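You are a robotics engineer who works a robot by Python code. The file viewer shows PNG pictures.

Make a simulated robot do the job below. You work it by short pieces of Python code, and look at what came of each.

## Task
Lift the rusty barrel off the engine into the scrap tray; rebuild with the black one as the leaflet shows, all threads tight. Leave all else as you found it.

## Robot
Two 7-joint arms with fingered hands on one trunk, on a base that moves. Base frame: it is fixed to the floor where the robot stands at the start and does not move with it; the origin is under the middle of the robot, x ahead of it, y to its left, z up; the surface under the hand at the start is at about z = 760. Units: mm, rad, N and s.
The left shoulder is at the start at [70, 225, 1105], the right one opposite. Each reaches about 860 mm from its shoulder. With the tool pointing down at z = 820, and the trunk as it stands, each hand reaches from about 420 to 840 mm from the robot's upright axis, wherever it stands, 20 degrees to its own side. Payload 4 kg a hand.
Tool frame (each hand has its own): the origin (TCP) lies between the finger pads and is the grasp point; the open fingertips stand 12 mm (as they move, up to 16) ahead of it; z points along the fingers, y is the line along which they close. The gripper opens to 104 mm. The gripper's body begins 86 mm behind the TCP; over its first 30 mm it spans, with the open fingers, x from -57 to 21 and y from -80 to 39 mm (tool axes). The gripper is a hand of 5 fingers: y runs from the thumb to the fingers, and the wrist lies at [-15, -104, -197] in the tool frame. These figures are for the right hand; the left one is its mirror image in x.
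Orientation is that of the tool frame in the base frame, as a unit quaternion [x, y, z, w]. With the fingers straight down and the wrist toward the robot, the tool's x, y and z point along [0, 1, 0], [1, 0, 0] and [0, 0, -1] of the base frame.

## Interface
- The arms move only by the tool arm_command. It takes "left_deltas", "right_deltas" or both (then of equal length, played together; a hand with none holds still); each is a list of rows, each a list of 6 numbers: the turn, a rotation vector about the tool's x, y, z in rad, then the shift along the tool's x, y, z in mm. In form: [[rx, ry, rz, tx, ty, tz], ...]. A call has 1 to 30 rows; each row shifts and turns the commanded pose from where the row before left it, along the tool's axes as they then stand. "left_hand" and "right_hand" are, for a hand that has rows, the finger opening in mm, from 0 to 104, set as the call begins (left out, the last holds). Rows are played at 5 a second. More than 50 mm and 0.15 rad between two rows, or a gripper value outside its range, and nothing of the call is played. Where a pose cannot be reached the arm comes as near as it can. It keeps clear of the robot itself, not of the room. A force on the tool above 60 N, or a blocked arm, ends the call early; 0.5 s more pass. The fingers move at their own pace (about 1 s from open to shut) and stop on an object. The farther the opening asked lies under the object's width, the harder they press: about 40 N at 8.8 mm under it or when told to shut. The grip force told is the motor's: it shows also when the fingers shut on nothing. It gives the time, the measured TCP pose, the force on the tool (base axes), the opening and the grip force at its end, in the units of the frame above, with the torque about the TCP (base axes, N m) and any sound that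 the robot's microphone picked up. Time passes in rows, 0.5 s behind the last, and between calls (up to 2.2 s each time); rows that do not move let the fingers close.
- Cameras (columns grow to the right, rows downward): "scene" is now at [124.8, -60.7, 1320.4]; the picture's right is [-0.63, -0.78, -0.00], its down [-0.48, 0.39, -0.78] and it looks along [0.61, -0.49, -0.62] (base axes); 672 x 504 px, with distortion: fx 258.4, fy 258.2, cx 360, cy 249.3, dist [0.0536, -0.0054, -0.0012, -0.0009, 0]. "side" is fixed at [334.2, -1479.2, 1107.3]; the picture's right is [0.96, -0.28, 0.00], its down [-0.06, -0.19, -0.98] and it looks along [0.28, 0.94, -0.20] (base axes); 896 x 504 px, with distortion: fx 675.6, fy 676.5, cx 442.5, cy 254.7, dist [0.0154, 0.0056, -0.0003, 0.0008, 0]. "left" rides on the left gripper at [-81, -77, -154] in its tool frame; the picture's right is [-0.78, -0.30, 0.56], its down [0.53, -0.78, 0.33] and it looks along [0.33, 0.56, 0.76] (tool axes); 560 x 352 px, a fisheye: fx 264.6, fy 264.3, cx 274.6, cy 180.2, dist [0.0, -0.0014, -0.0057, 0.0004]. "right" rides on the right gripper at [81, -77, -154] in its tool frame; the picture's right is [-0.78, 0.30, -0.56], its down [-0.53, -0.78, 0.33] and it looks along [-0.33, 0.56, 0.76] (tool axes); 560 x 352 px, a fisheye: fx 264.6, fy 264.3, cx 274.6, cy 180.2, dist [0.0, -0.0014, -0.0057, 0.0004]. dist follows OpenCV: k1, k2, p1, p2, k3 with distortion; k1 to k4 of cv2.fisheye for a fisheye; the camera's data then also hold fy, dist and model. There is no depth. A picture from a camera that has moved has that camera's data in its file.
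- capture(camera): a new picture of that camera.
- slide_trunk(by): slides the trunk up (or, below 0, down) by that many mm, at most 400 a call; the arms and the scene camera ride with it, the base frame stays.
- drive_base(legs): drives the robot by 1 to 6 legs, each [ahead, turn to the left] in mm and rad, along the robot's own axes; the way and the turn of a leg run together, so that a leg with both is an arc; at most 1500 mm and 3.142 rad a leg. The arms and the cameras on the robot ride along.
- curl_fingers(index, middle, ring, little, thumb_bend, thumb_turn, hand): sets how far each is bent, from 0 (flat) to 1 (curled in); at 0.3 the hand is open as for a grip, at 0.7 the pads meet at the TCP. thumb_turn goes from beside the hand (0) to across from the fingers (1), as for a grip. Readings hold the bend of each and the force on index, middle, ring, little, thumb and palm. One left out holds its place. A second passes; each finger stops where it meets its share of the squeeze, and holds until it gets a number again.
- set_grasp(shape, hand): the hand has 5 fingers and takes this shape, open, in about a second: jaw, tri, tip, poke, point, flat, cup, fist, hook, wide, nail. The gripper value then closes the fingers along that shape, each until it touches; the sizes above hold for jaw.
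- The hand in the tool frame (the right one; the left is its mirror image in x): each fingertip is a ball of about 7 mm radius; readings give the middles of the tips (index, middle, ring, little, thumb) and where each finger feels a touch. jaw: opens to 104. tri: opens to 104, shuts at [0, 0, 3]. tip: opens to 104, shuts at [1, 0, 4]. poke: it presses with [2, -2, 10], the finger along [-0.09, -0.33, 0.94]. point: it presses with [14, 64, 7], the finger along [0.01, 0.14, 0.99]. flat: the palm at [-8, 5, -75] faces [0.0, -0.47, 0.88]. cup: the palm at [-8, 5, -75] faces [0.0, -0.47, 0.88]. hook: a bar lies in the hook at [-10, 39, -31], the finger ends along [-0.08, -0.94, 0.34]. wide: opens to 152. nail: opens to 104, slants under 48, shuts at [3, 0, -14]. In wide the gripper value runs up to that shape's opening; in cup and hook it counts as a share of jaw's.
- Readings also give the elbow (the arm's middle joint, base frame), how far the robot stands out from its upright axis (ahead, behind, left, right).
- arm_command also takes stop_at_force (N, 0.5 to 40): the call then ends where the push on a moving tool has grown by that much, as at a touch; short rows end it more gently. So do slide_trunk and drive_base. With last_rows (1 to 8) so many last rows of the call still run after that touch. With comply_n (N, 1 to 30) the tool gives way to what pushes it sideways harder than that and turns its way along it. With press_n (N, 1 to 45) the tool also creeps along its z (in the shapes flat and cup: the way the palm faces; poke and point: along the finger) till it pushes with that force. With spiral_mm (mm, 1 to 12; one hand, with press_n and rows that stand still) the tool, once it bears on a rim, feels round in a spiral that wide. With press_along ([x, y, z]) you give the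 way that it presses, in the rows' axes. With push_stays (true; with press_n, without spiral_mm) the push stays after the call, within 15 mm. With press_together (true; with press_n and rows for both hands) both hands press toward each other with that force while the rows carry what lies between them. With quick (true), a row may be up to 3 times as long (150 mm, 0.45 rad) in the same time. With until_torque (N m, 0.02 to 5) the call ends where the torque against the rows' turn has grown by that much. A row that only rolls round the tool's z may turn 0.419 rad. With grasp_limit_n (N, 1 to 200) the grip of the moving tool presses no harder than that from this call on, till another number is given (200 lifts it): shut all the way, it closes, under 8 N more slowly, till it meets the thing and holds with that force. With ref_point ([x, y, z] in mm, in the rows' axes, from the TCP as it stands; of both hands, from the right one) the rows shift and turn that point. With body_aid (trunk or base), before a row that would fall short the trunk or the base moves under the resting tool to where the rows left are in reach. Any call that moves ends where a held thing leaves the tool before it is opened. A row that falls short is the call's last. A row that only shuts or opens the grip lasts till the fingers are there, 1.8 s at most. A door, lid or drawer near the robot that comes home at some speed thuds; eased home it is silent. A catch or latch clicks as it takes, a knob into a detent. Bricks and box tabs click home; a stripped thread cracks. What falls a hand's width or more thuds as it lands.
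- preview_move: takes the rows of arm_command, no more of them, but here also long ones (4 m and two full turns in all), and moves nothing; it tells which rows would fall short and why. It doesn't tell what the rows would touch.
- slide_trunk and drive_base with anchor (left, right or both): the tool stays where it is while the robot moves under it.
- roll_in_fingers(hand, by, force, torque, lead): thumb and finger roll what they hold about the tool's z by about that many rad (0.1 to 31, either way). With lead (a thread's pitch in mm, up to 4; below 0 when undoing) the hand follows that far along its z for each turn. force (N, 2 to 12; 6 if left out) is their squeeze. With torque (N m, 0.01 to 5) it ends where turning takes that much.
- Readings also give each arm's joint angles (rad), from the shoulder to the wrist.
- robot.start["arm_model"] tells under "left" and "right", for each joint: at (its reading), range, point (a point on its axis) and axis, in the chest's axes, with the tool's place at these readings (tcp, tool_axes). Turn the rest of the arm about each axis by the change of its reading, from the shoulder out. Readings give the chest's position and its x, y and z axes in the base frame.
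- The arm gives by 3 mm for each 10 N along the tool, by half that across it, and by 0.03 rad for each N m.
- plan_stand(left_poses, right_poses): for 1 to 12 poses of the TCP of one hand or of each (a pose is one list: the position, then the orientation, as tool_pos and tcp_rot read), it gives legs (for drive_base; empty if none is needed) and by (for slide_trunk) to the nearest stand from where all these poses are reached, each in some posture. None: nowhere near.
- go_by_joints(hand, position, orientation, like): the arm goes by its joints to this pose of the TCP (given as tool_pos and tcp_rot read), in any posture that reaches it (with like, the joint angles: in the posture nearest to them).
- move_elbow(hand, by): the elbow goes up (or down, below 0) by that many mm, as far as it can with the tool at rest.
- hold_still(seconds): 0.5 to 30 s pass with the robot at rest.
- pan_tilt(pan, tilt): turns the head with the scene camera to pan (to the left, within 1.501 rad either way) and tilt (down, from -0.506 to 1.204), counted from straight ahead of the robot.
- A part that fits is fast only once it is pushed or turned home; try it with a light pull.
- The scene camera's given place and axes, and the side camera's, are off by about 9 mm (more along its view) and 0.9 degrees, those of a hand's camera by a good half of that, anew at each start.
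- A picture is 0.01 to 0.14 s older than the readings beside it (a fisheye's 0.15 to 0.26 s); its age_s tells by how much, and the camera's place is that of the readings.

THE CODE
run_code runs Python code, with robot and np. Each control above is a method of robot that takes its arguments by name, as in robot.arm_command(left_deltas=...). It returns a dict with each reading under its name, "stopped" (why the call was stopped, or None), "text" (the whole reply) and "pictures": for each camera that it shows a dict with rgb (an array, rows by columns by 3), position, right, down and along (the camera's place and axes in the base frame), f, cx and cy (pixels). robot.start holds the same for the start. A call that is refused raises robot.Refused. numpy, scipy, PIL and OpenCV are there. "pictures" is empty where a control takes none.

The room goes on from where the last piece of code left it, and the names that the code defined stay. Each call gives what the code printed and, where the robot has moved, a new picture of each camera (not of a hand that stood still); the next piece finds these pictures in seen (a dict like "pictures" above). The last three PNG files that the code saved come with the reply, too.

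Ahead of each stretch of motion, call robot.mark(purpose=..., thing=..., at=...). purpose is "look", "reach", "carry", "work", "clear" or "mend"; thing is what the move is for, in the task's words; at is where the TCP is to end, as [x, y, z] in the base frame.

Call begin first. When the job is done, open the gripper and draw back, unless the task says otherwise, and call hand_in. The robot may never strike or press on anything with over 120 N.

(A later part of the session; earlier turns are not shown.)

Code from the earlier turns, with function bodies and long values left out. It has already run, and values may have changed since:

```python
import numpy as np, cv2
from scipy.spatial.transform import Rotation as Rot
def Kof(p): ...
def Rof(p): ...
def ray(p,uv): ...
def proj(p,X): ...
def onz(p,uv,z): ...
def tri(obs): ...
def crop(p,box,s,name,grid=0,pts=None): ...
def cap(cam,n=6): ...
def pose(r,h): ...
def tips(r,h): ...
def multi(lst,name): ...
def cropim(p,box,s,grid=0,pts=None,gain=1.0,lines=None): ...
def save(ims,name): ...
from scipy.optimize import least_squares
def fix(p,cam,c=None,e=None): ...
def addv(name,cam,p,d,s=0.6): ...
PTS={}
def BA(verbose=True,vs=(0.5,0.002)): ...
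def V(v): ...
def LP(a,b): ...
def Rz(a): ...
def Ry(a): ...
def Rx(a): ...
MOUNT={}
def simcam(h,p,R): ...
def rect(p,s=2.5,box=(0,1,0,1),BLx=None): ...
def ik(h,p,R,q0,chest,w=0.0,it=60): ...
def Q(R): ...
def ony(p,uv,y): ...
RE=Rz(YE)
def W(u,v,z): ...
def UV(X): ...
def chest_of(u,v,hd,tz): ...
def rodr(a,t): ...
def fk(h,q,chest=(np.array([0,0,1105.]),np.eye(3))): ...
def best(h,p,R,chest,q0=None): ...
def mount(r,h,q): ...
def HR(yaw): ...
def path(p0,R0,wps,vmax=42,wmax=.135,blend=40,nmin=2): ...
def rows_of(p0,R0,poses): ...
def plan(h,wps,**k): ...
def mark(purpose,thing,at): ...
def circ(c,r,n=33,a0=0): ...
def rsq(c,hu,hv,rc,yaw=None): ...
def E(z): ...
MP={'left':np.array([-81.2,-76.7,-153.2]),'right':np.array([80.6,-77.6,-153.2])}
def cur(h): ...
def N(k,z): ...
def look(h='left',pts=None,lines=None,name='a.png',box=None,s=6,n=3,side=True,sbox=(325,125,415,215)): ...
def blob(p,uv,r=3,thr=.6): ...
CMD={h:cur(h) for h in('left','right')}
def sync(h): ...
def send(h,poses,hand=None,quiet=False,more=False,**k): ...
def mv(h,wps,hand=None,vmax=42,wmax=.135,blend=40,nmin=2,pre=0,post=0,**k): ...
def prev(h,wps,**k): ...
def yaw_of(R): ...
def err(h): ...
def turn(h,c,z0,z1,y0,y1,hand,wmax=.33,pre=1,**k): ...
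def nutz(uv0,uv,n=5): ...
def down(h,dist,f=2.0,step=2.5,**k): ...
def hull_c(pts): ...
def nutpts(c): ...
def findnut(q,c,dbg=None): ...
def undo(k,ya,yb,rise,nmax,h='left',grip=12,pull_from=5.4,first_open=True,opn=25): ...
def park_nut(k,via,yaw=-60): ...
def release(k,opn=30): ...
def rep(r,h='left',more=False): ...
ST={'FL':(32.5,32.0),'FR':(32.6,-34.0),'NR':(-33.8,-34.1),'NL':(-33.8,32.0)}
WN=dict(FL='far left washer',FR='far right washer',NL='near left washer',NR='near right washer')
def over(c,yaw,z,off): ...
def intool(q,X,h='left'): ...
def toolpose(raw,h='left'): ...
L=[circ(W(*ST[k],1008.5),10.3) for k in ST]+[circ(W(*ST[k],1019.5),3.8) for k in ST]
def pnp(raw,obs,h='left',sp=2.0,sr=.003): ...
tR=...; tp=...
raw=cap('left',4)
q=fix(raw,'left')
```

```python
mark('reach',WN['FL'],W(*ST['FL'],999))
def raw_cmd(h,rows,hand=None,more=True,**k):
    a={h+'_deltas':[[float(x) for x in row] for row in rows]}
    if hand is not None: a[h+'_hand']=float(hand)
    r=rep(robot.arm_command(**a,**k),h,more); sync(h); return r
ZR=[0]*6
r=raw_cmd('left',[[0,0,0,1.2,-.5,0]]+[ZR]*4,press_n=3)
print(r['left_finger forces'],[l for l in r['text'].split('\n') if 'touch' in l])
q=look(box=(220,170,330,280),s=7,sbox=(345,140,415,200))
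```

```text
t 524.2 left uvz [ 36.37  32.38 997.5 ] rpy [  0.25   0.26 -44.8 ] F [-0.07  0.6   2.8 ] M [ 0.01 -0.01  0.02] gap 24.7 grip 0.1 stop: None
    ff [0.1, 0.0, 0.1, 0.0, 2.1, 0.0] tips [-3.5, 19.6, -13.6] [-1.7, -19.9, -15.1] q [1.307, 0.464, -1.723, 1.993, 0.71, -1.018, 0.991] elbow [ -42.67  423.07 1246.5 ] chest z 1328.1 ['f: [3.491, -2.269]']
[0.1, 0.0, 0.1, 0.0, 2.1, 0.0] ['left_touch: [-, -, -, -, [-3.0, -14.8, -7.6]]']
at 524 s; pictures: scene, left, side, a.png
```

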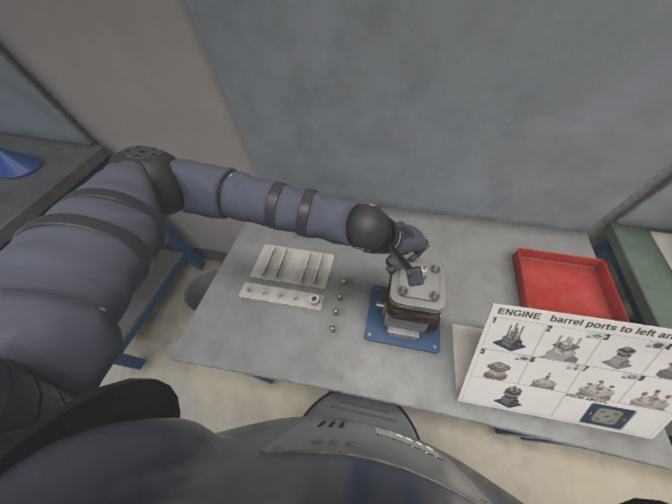

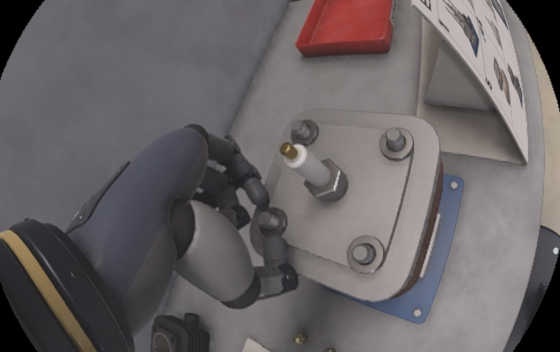

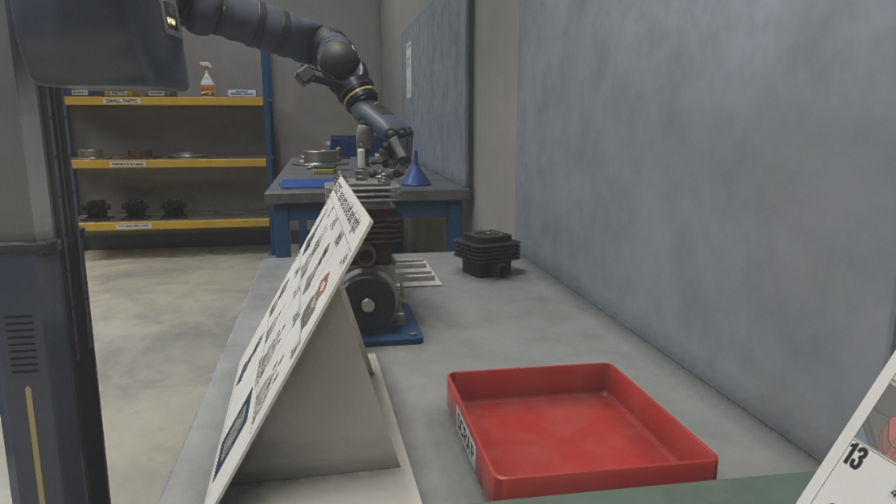

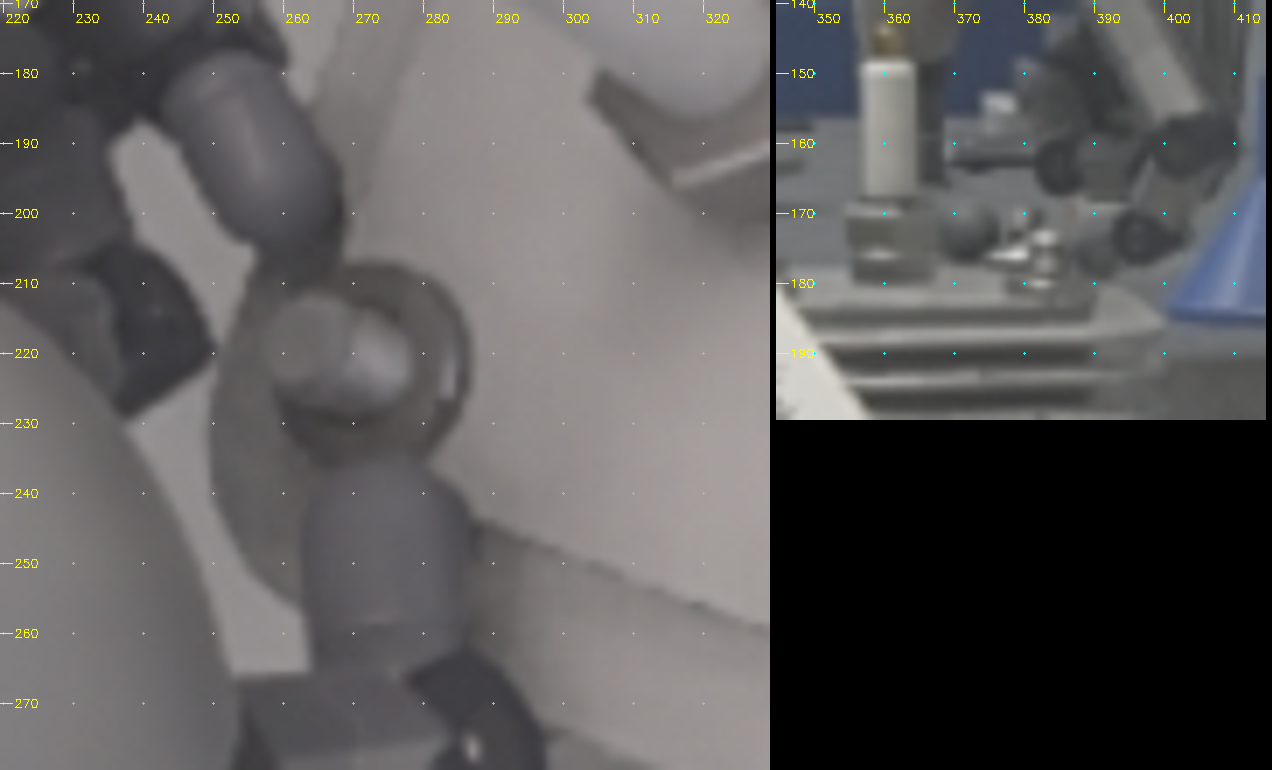

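```python
def touch(r,h='left'): return [l for l in r['text'].split('\n') if l.startswith(h+'_touch')]
r=raw_cmd('left',[ZR]*5,hand=0,grasp_limit_n=5,press_n=3); print(touch(r))
q=look(box=(220,170,330,280),s=7,sbox=(345,140,415,200))
```

```text
t 526.1 left uvz [ 35.28  32.26 998.4 ] rpy [  0.1    0.21 -44.8 ] F [-0.58  0.74  2.5 ] M [-0.02  0.03  0.01] gap 13.3 grip 3.2 stop: None
    ff [2.4, 0.1, 0.1, 0.0, 3.2, 0.0] tips [-2.9, 12.9, -13.7] [-2.0, -15.3, -14.9] q [1.309, 0.468, -1.721, 2.0, 0.712, -1.019, 0.991] elbow [ -41.59  426.91 1245.7 ] chest z 1328.0 ['f: [3.491, -2.269]']
['left_touch: [[-2.5, 10.2, -7.6], -, -, -, [-3.1, -11.2, -8.7]]']
at 526 s; pictures: scene, left, side, a.png
```

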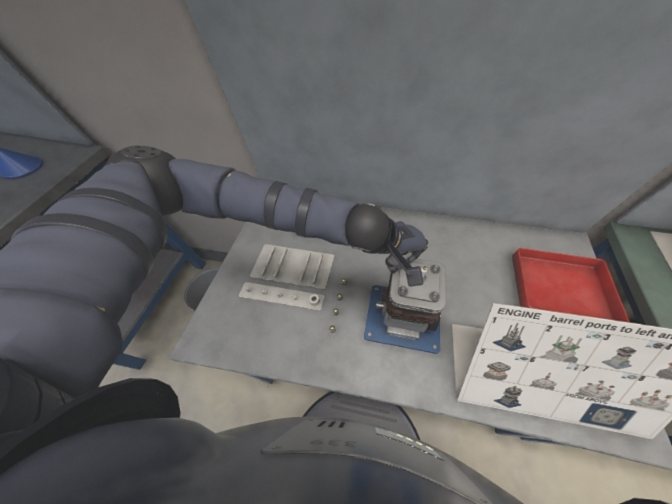

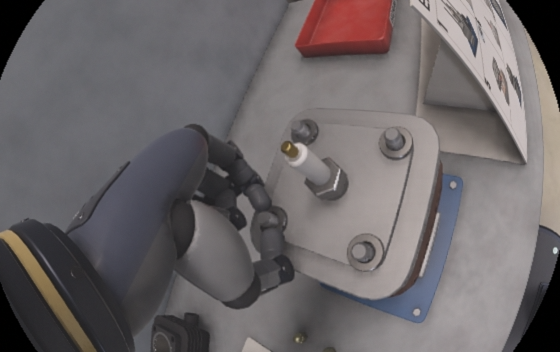

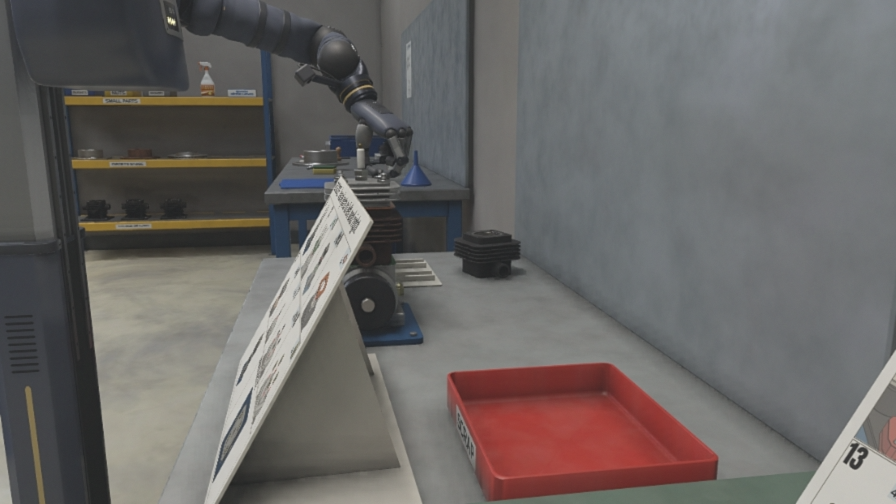

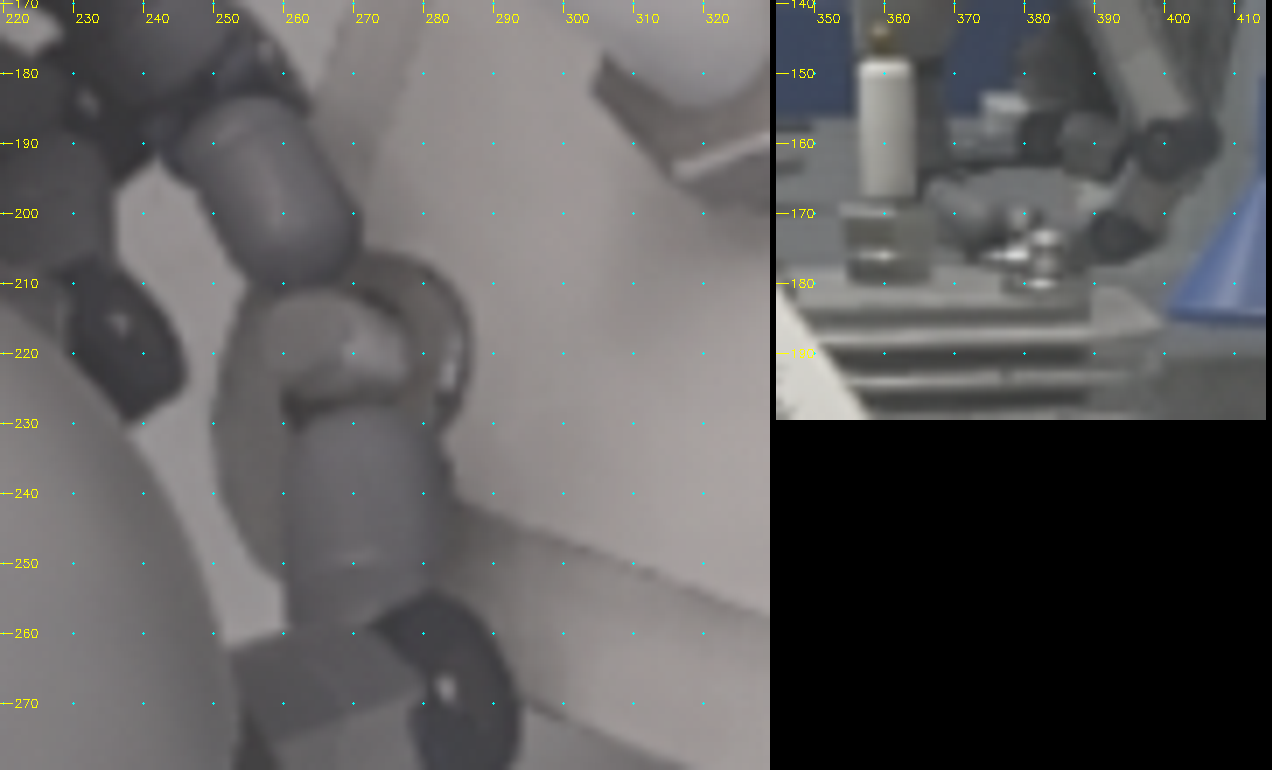

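```python
PEG={'FL':(0.7,329.0),'FR':(0.8,378.6),'NR':(1.0,428.3),'NL':(1.2,478.2)}
mark('carry',WN['FL'],W(*PEG['FL'],764))
def lift(h,steps,post=1,**k):
    p,R=CMD[h]; ps=[(p+[0,0,z],R) for z in np.cumsum(steps)]; return send(h,ps+[ps[-1]]*post,**k)
r=lift('left',[3,6,8,8,8],more=True); print(touch(r))
q=look(box=(220,170,330,280),s=7,sbox=(345,130,415,200))
```

```text
t 527.5 left uvz [  35.99   33.15 1033.  ] rpy [  0.25   0.26 -44.8 ] F [-0.59 -0.17  0.7 ] M [-0.04 -0.01 -0.01] gap 12.3 grip 3.2 stop: None
    ff [2.9, 0.0, 0.0, 0.0, 3.0, 0.0] tips [-3.2, 12.5, -12.9] [-3.3, -15.0, -14.7] q [1.367, 0.473, -1.677, 2.037, 0.794, -1.066, 0.976] elbow [ -38.33  425.66 1265.2 ] chest z 1328.0 ['f: [3.491, -2.094]']
['left_touch: [[-3.9, 9.1, -8.1], -, -, -, [-3.6, -11.6, -8.1]]']
at 528 s; pictures: scene, left, side, a.png
```

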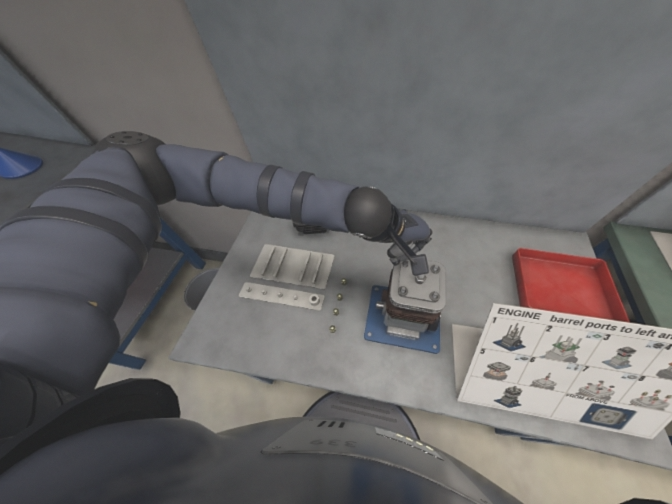

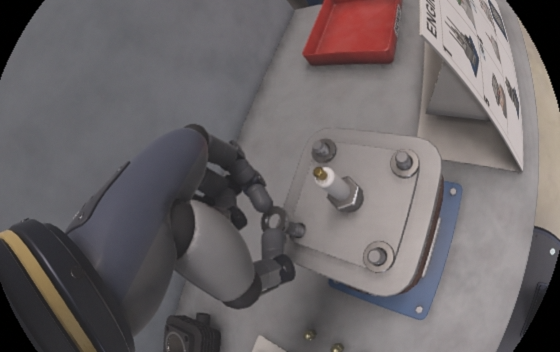

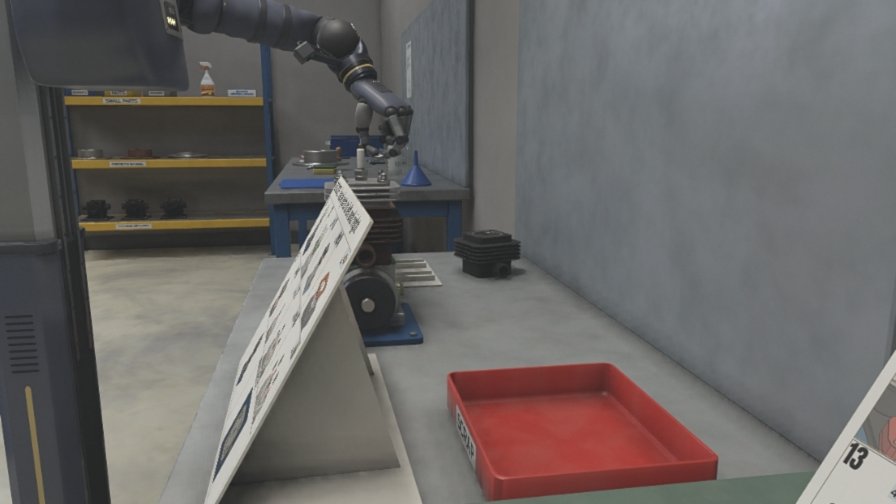

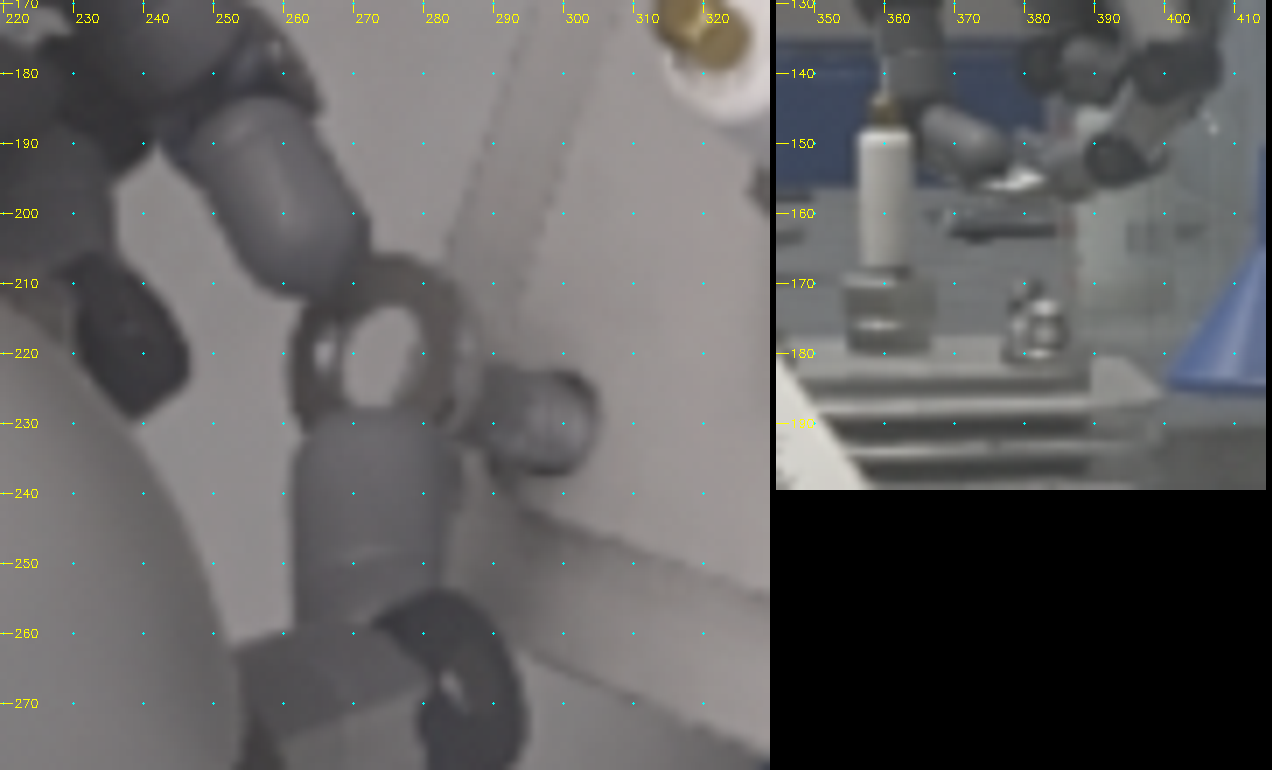

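```python
def px_tool(raw,uv,z,h='left'):
    q=fix(raw,h); tp,tR=toolpose(raw,h); d=tR.T@ray(q,uv); o=tR.T@(q['position']-tp); return o+d*(z-o[2])/d[2]
raw=cap('left',2); WO=px_tool(raw,(274,220.3),-8.7); print(WO)
p,R=CMD['left']
tg=over(W(*PEG['FL'],0),-45,790,WO)
wps=[(p+[0,0,15],R),(W(25,200,1040),HR(-45)),(np.r_[tg[0][:2],880],HR(-45)),tg]
r=mv('left',wps,blend=60,post=2,vmax=36,more=True); print(touch(r),err('left'))
raw=cap('left',4); q=fix(raw,'left')
L=[circ(W(*PEG[k],768),7.5) for k in PEG]+[circ(W(*PEG[k],776),3.5) for k in PEG]+[circ(PTS['sock'],15)]
save(cropim(q,(225,110,365,345),5,10,None,1.2,[proj(q,l) for l in L]),'a.png')
```

```text
[-4.68 -1.25 -8.7 ]
t 531.1 left uvz [  5.31 332.89 788.6 ] rpy [  0.25   0.26 -44.8 ] F [-0.84  0.31  0.7 ] M [-0.02 -0.    0.  ] gap 12.3 grip 3.0 stop: None
    ff [2.7, 0.0, 0.0, 0.0, 2.8, 0.1] tips [-3.2, 12.5, -12.9] [-3.3, -15.0, -14.7] q [0.838, 1.072, -1.785, 1.677, 0.579, -0.18, 0.497] elbow [-205.58  573.6  1207.4 ] chest z 1330.3 [' of: [0.0, -3.142]']
['left_touch: [[-4.0, 9.6, -7.3], -, -, -, [-4.1, -11.4, -7.2]]'] [-0.    1.71 -1.55]
at 531 s; pictures: scene, left, side, a.png
```

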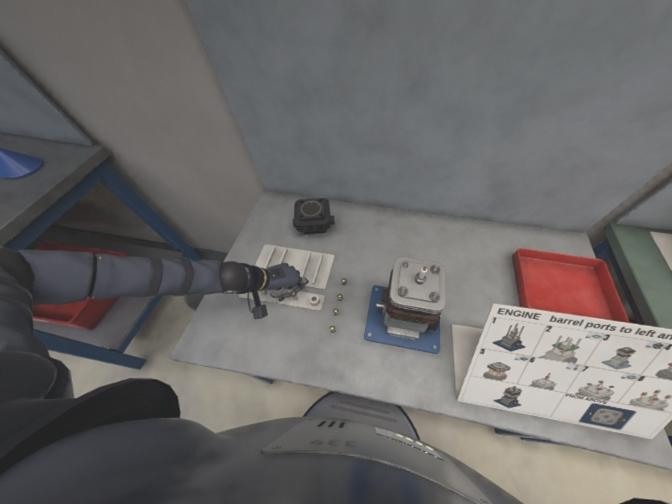

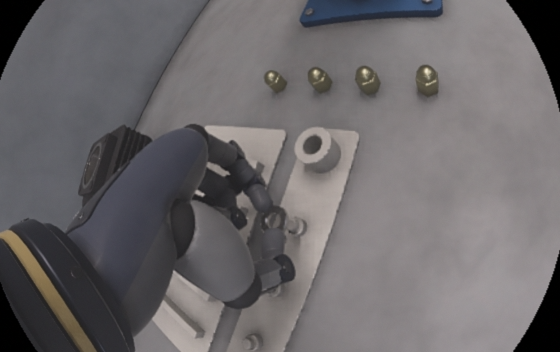

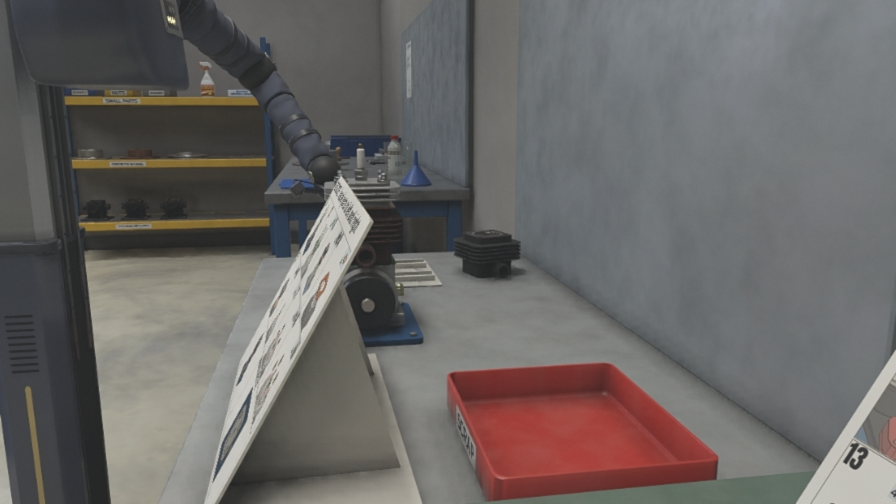

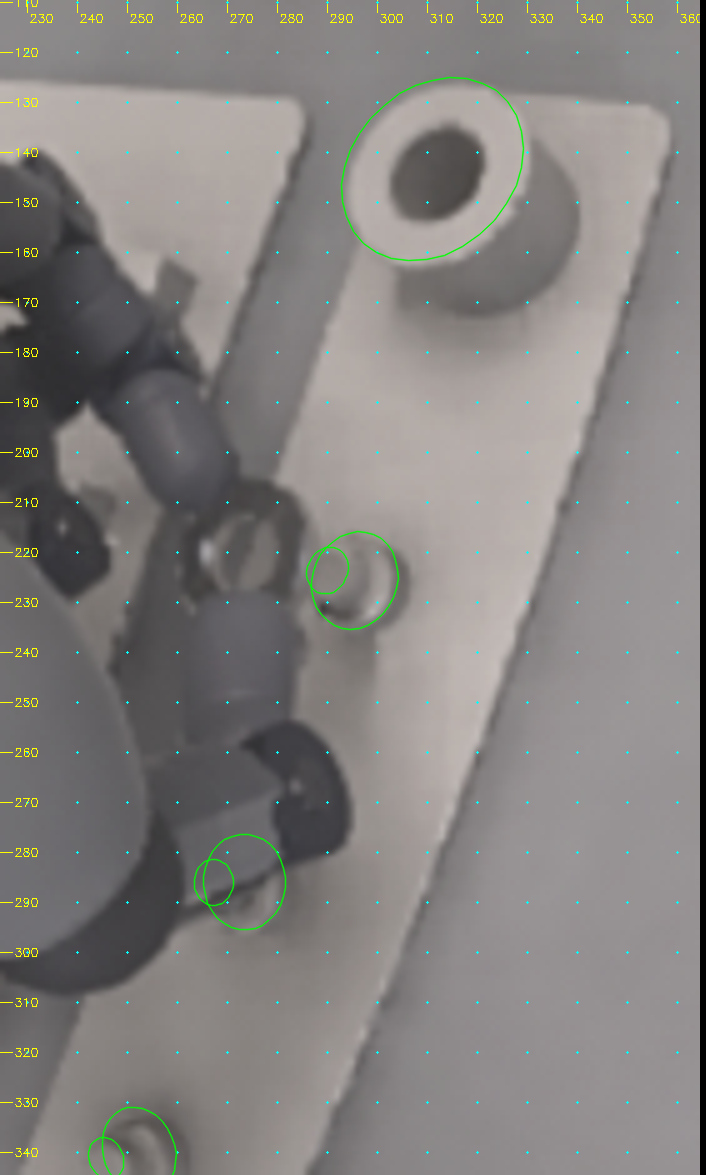

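```python
def trim(h,g=.8): p,R=CMD[h]; CMD[h]=(p+g*(cur(h)[0]-p),R)
trim('left')
tg=over(W(*PEG['FL'],0),-45,770,WO); p,R=CMD['left']
ps=[(np.r_[tg[0][:2],z],R) for z in(784,779,774,770,767,764.5,762.5,760.5,759)]
r=send('left',ps,stop_at_force=1.5,more=True); print(touch(r))
q=look(box=(230,180,320,270),s=8,side=False)
```

```text
t 532.8 left uvz [  5.8  331.23 771.1 ] rpy [  0.25   0.26 -44.8 ] F [-0.36 -0.34  0.  ] M [-0.02 -0.    0.02] gap 12.2 grip 3.0 stop: stopped in row 6 (left hand): the force on the tool changed by as much as was asked; the commanded pose now li
    ff [3.1, 0.1, 0.0, 0.0, 3.2, 0.1] tips [-3.2, 12.5, -12.9] [-3.3, -15.0, -14.7] q [0.792, 1.033, -1.759, 1.614, 0.559, -0.157, 0.501] elbow [-203.46  567.19 1194.  ] chest z 1330.3 [' of: [0.0, -4.189]']
['left_touch: [[-4.6, 8.8, -7.8], -, -, -, [-5.0, -11.5, -8.2]]']
at 533 s; pictures: scene, left, side, a.png
```

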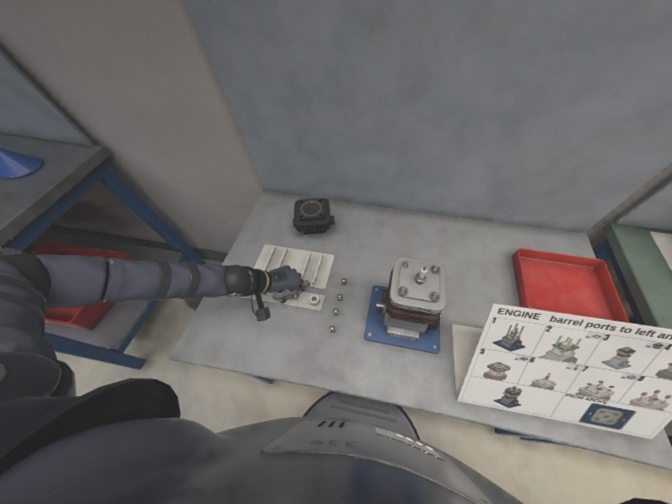

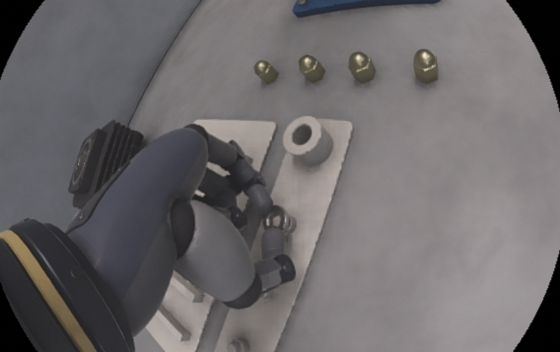

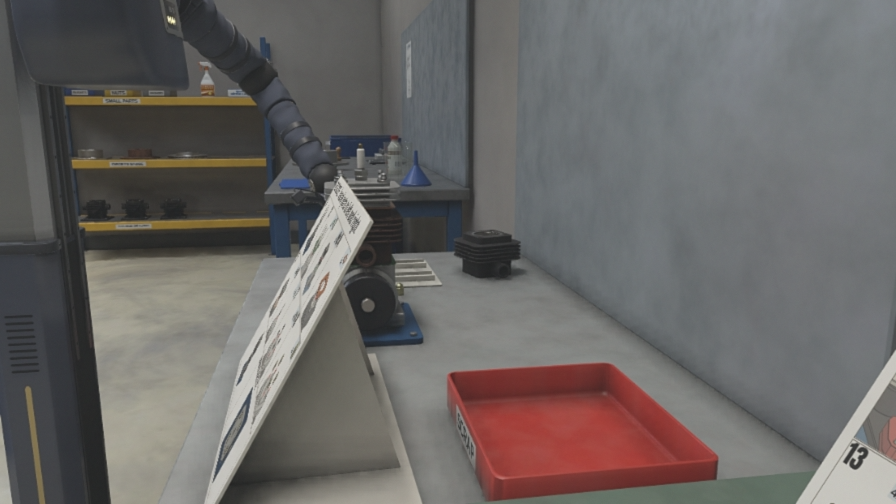

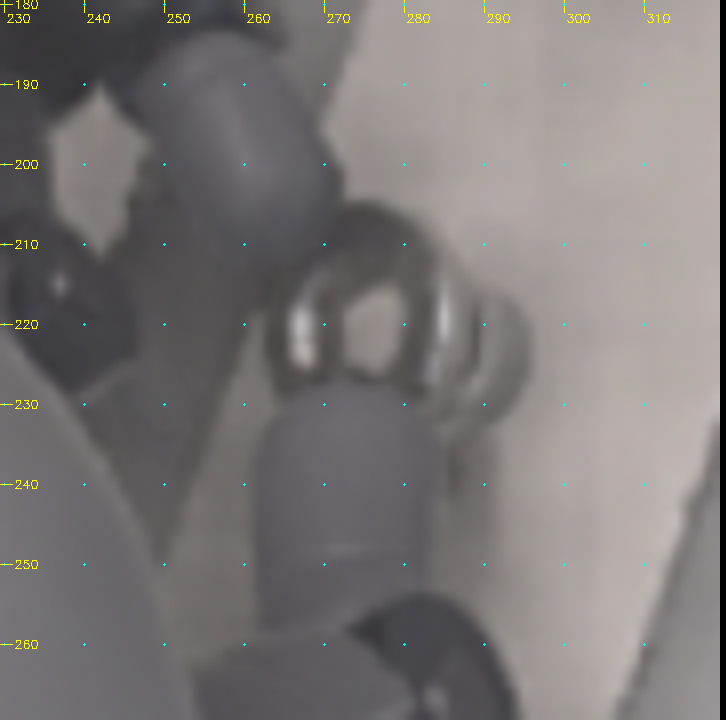

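```python
prev_raw=raw
r=rep(robot.hold_still(seconds=0.5)); print(touch(r))
raw=cap('left',8); q=fix(raw,'left'); tp,tR=toolpose(raw); print(UV(tp))
save([cropim(raw,(250,195,305,245),12,10,None,1.5),cropim(prev_raw,(255,198,315,245),12,10,None,1.3)],'a.png')
save([cropim(raw,(220,325,265,352),12,10,None,1.3),cropim(prev_raw,(232,322,272,352),12,10,None,1.3)],'b.png')
print(tR.T@(W(*PEG['FL'],777)-tp))
```

```text
t 533.3 left uvz [  5.82 331.03 771.  ] rpy [  0.25   0.26 -44.8 ] F [ 0.51  0.86 -0.1 ] M [ 0.02 -0.02  0.  ] gap 12.2 grip 2.9 stop: None
['left_touch: [[-3.6, 10.3, -6.7], -, -, -, [-5.0, -11.1, -7.9]]']
[  5.59 331.31 771.47]
[-5.08 -1.85 -5.53]
at 533 s; pictures: scene, side, a.png, b.png
```

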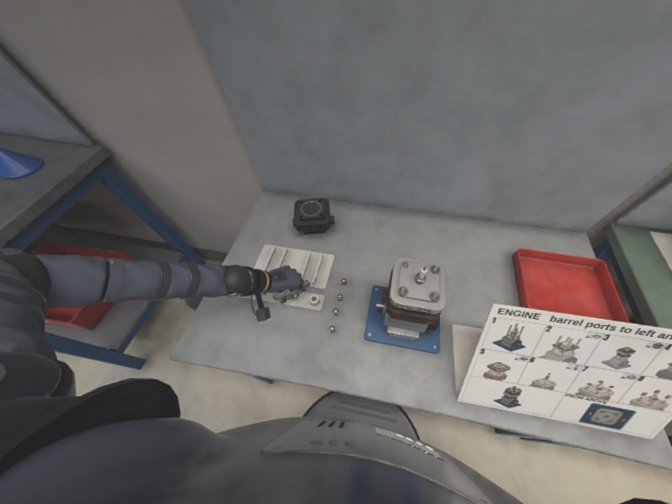

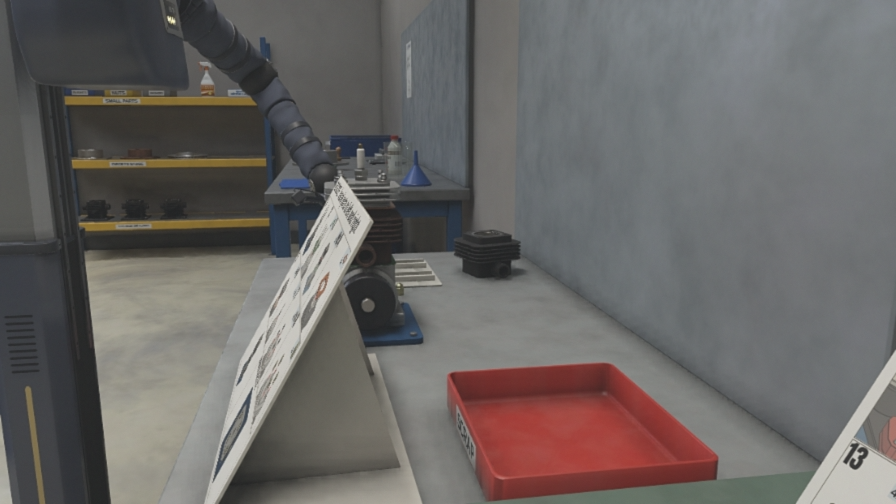

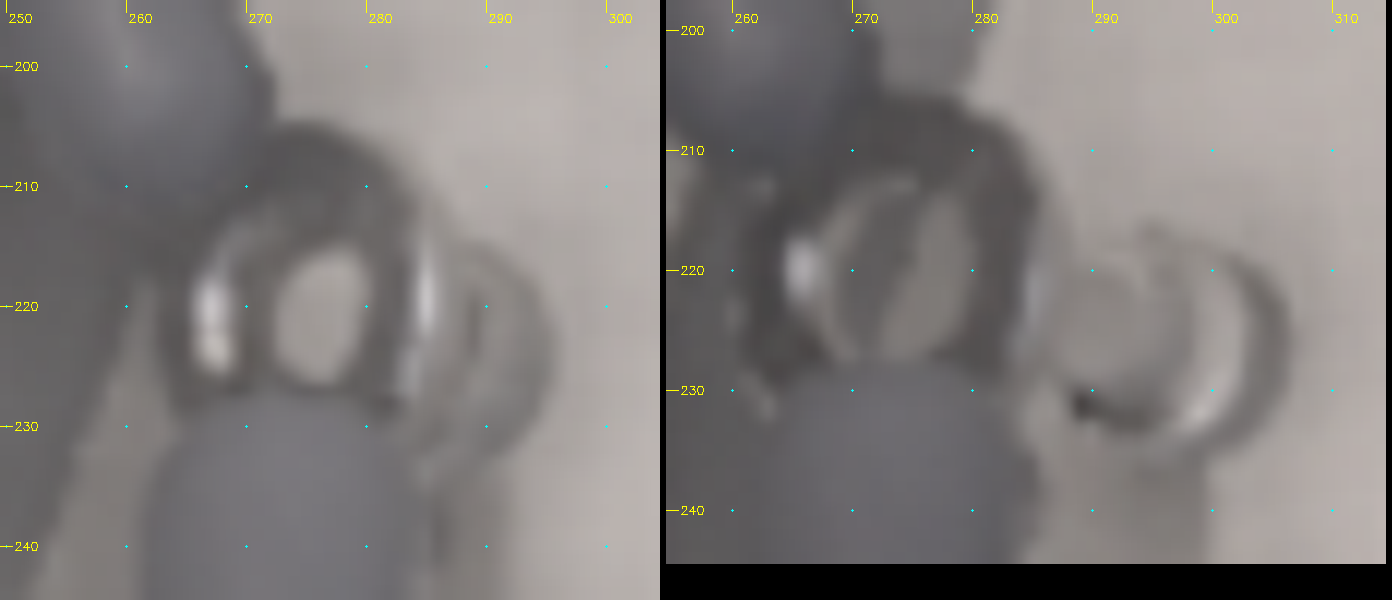

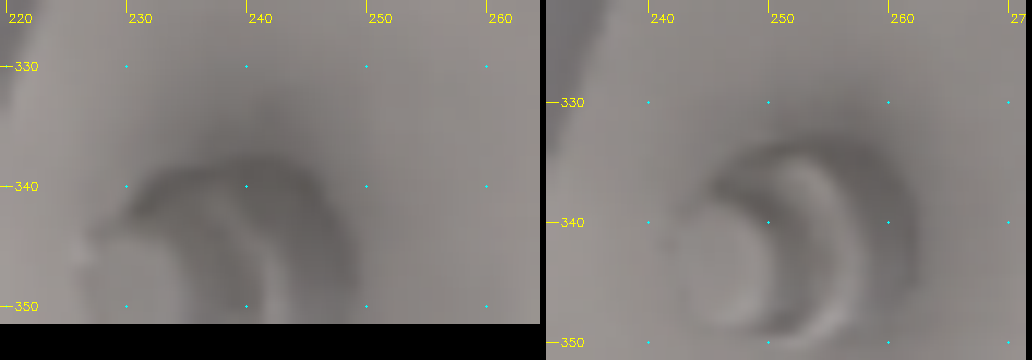

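```python
qp=fix(prev_raw,'left')
for uv,z in(((290.3,225),775),((294.8,225.7),769),((298.5,226),764)): print(UV(onz(qp,uv,z)))
X=onz(q,(287.3,223.6),764); print(UV(X),tR.T@(X-tp))
print(px_tool(raw,(275.3,219.8),-8.5),px_tool(prev_raw,(274,220.2),-8.5))
def tcirc(raw,c,r,tilt=(0,0),h='left'):
    tp,tR=toolpose(raw,h); return tp+(np.array(c)+circ([0,0,0],r)@(Rx(tilt[0])@Ry(tilt[1])).T)@tR.T
c=UV(X)
L1=[circ(W(c[0],c[1],764),7),circ(W(c[0],c[1],769),7),circ(W(c[0],c[1],775),4.6)]
w=px_tool(raw,(275.3,219.8),-8.5)
L2=[tcirc(raw,w+[0,0,-1.25],10.3,(0,-15)),tcirc(raw,w+[0,0,1.25],10.3,(0,-15)),tcirc(raw,w+[0,0,-1.25],5.7,(0,-15))]
w0=px_tool(prev_raw,(274,220.2),-8.5)
L3=[tcirc(prev_raw,w0+[0,0,-1.25],10.3),tcirc(prev_raw,w0+[0,0,1.25],10.3),tcirc(prev_raw,w0+[0,0,-1.25],5.7)]
save([cropim(raw,(250,195,305,245),12,0,None,1.5,[proj(q,l) for l in L1+L2]),cropim(prev_raw,(255,198,315,245),12,0,None,1.3,[proj(qp,l) for l in L1+L3])],'a.png')
```

```text
[  0.66 329.89 775.  ]
[  0.47 329.25 769.  ]
[  0.28 328.51 764.  ]
[  1.15 327.9  764.  ] [-5.54 -0.75  7.47]
[-5.62 -1.34 -8.5 ] [-4.61 -1.08 -8.5 ]
at 533 s; pictures: a.png
```

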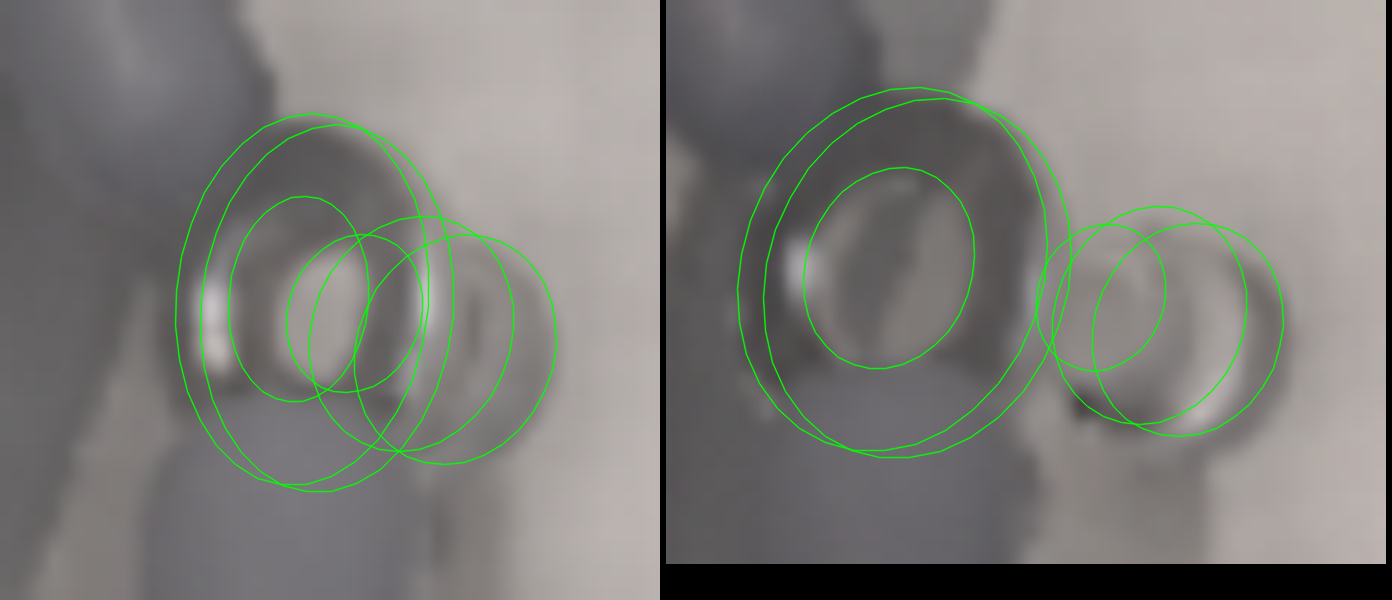

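```python
r=raw_cmd('left',[[0,0,0,0,.5,1.5]]+[[0,0,0,0,0,1.5]]*6+[ZR],stop_at_force=1.5); print(touch(r))
raw=cap('left',6); save(cropim(raw,(245,190,310,250),12,10,None,1.5),'a.png')
```

```text
t 534.3 left uvz [  5.84 330.84 769.2 ] rpy [  0.25   0.26 -44.8 ] F [ 0.05 -0.5   0.6 ] M [ 0.01  0.02 -0.03] gap 12.0 grip 3.4 stop: stopped in row 3 (left hand): the force on the tool changed by as much as was asked; the commanded pose now li
    ff [2.9, 0.1, 0.0, 0.1, 3.4, 0.0] tips [-3.2, 12.5, -12.9] [-3.3, -15.0, -14.7] q [0.789, 1.031, -1.758, 1.613, 0.559, -0.155, 0.501] elbow [-203.5   565.68 1194.6 ] chest z 1330.3 [' of: [0.0, -4.189]']
['left_touch: [[-3.9, 8.7, -7.2], -, -, -, [-5.2, -11.1, -8.5]]']
at 534 s; pictures: scene, side, a.png
```

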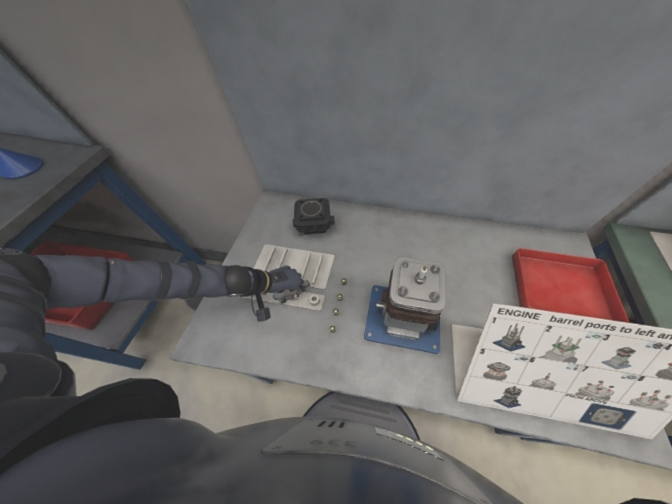

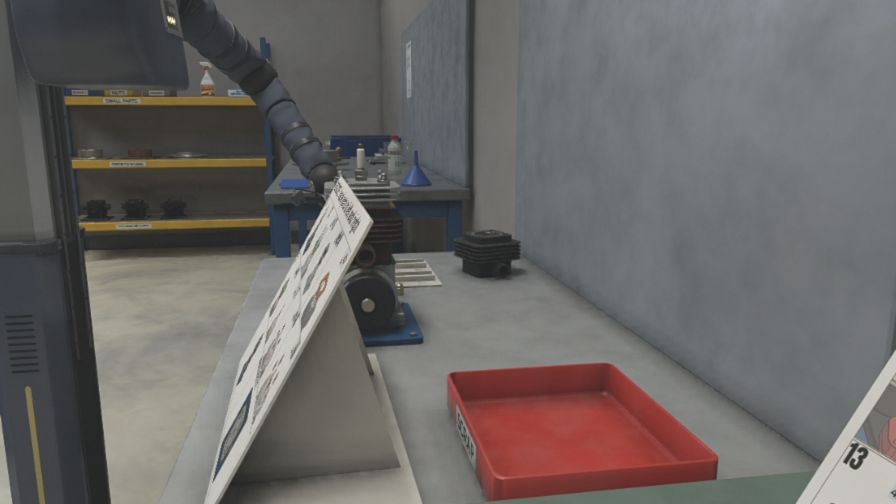

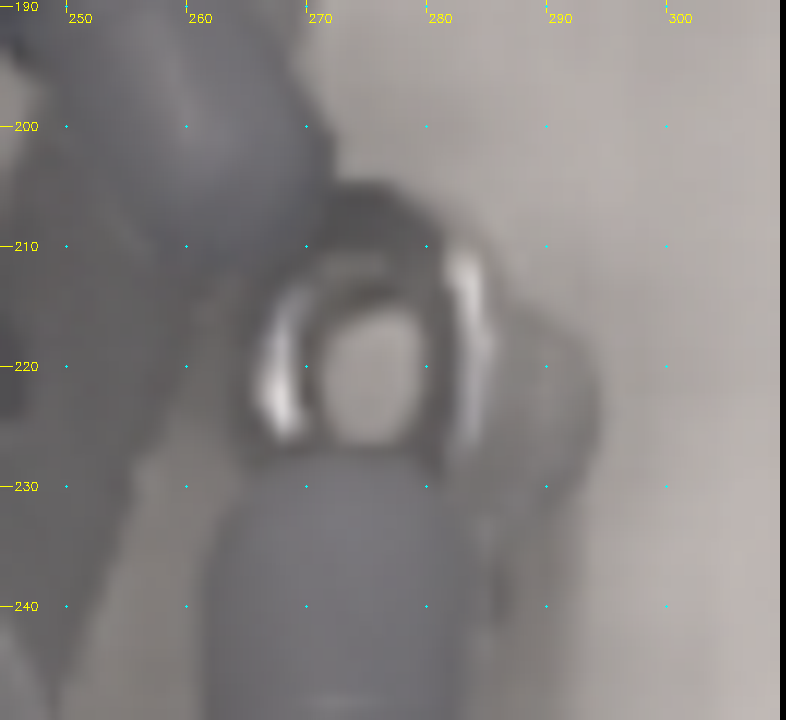

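```python
WSPOT={'FL':(-95,275),'FR':(-95,320),'NR':(-95,365),'NL':(-95,410)}
mark('mend',WN['FL'],W(*WSPOT['FL'],754))
p,R=CMD['left']; WO=np.array([-4.5,-1,-8])
tg=over(W(*WSPOT['FL'],0),-45,762,WO)
r=mv('left',[(np.r_[p[:2],800],R),(np.r_[tg[0][:2],800],R),tg],blend=20,vmax=25)
r=raw_cmd('left',[ZR]*4,press_n=2.5); print(touch(r))
raw=cap('left',4); save(cropim(raw,(235,180,320,260),9,10,None,1.5),'a.png')
```

```text
t 536.6 left uvz [-89.75 277.22 760.5 ] rpy [ -0.05  -0.1  -45.16] F [-0.18 -0.22  0.4 ] M [-0.02  0.01  0.02] gap 12.0 grip 2.9 stop: None
t 537.7 left uvz [-89.68 277.43 757.1 ] rpy [ -0.15  -0.05 -45.42] F [-0.48 -0.25  0.5 ] M [-0.04 -0.02 -0.01] gap 12.0 grip 2.9 stop: None
    ff [2.8, 0.0, 0.0, 0.0, 3.1, 0.0] tips [-3.2, 12.5, -12.9] [-3.3, -15.0, -14.7] q [0.312, 1.033, -1.389, 1.826, 0.047, -0.346, 0.766] elbow [-270.87  570.82 1154.4 ] chest z 1330.3 ['f: [4.887, -3.142]']
['left_touch: [[-4.3, 9.1, -7.4], -, -, -, [-4.7, -10.6, -8.2]]']
at 538 s; pictures: scene, left, side, a.png
```

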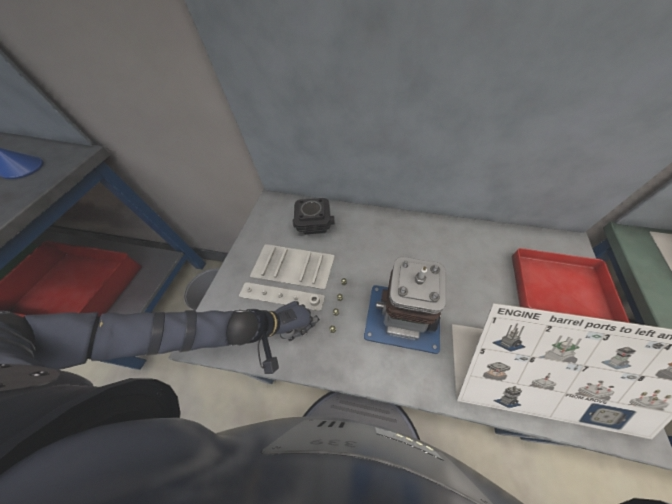

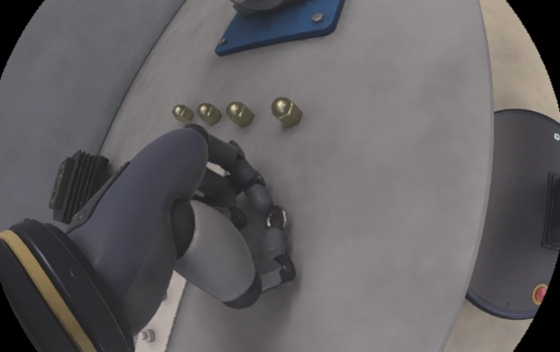

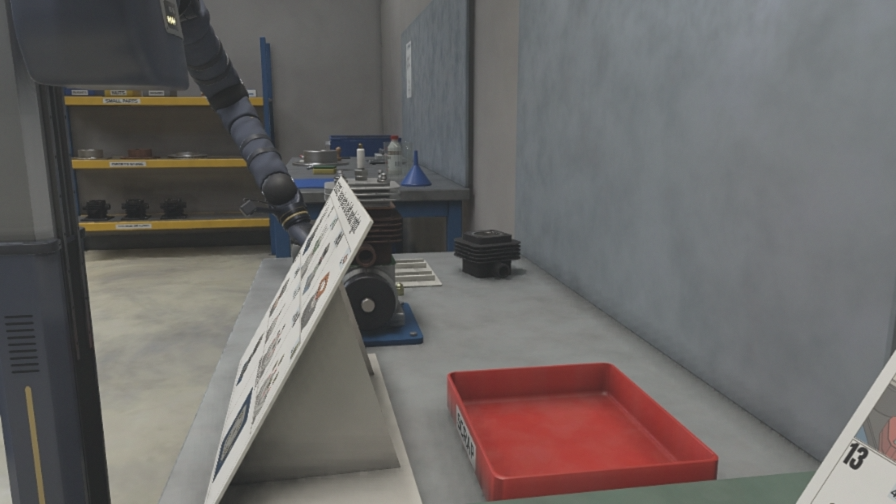

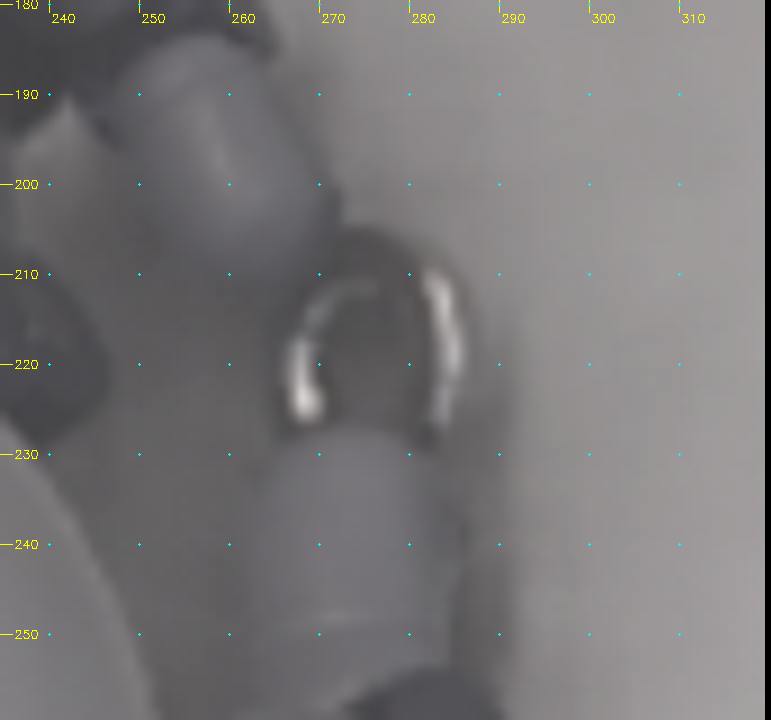

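```python
mark('carry',WN['FL'],W(*WSPOT['FL'],754))
r=raw_cmd('left',[[0,0,0,0,0,1],[0,0,0,0,0,1]]+[ZR]*3,press_n=2.5,more=False); print(touch(r))
raw=cap('left',4); im1=cropim(raw,(245,190,310,250),9,10,None,1.5)
p,R=CMD['left']; WAT={'FL':p+R@np.array([-4.7,-1,0])}
mark('clear',WN['FL'],p+[0,0,30])
r=send('left',[(p,R),(p+[0,0,3],R),(p+[0,0,12],R)],26)
raw=cap('left',4); save([im1,cropim(raw,(245,190,310,250),9,10,None,1.5)],'a.png')
```

```text
t 539.2 left uvz [-89.8  277.62 752.7 ] rpy [ -0.1   -0.21 -45.16] F [-2.06  0.48  3.2 ] M [ 0.    0.   -0.01] gap 12.0 grip 4.8 stop: None
['left_touch: [[-3.1, 10.0, -8.2], -, -, -, [-4.2, -11.1, -8.6]]']
t 540.9 left uvz [-89.98 277.4  765.9 ] rpy [ -0.05  -0.1  -45.16] F [ 0.3   0.03 -0.1 ] M [0.   0.   0.02] gap 25.8 grip 0.0 stop: None
at 541 s; pictures: scene, left, side, a.png
```

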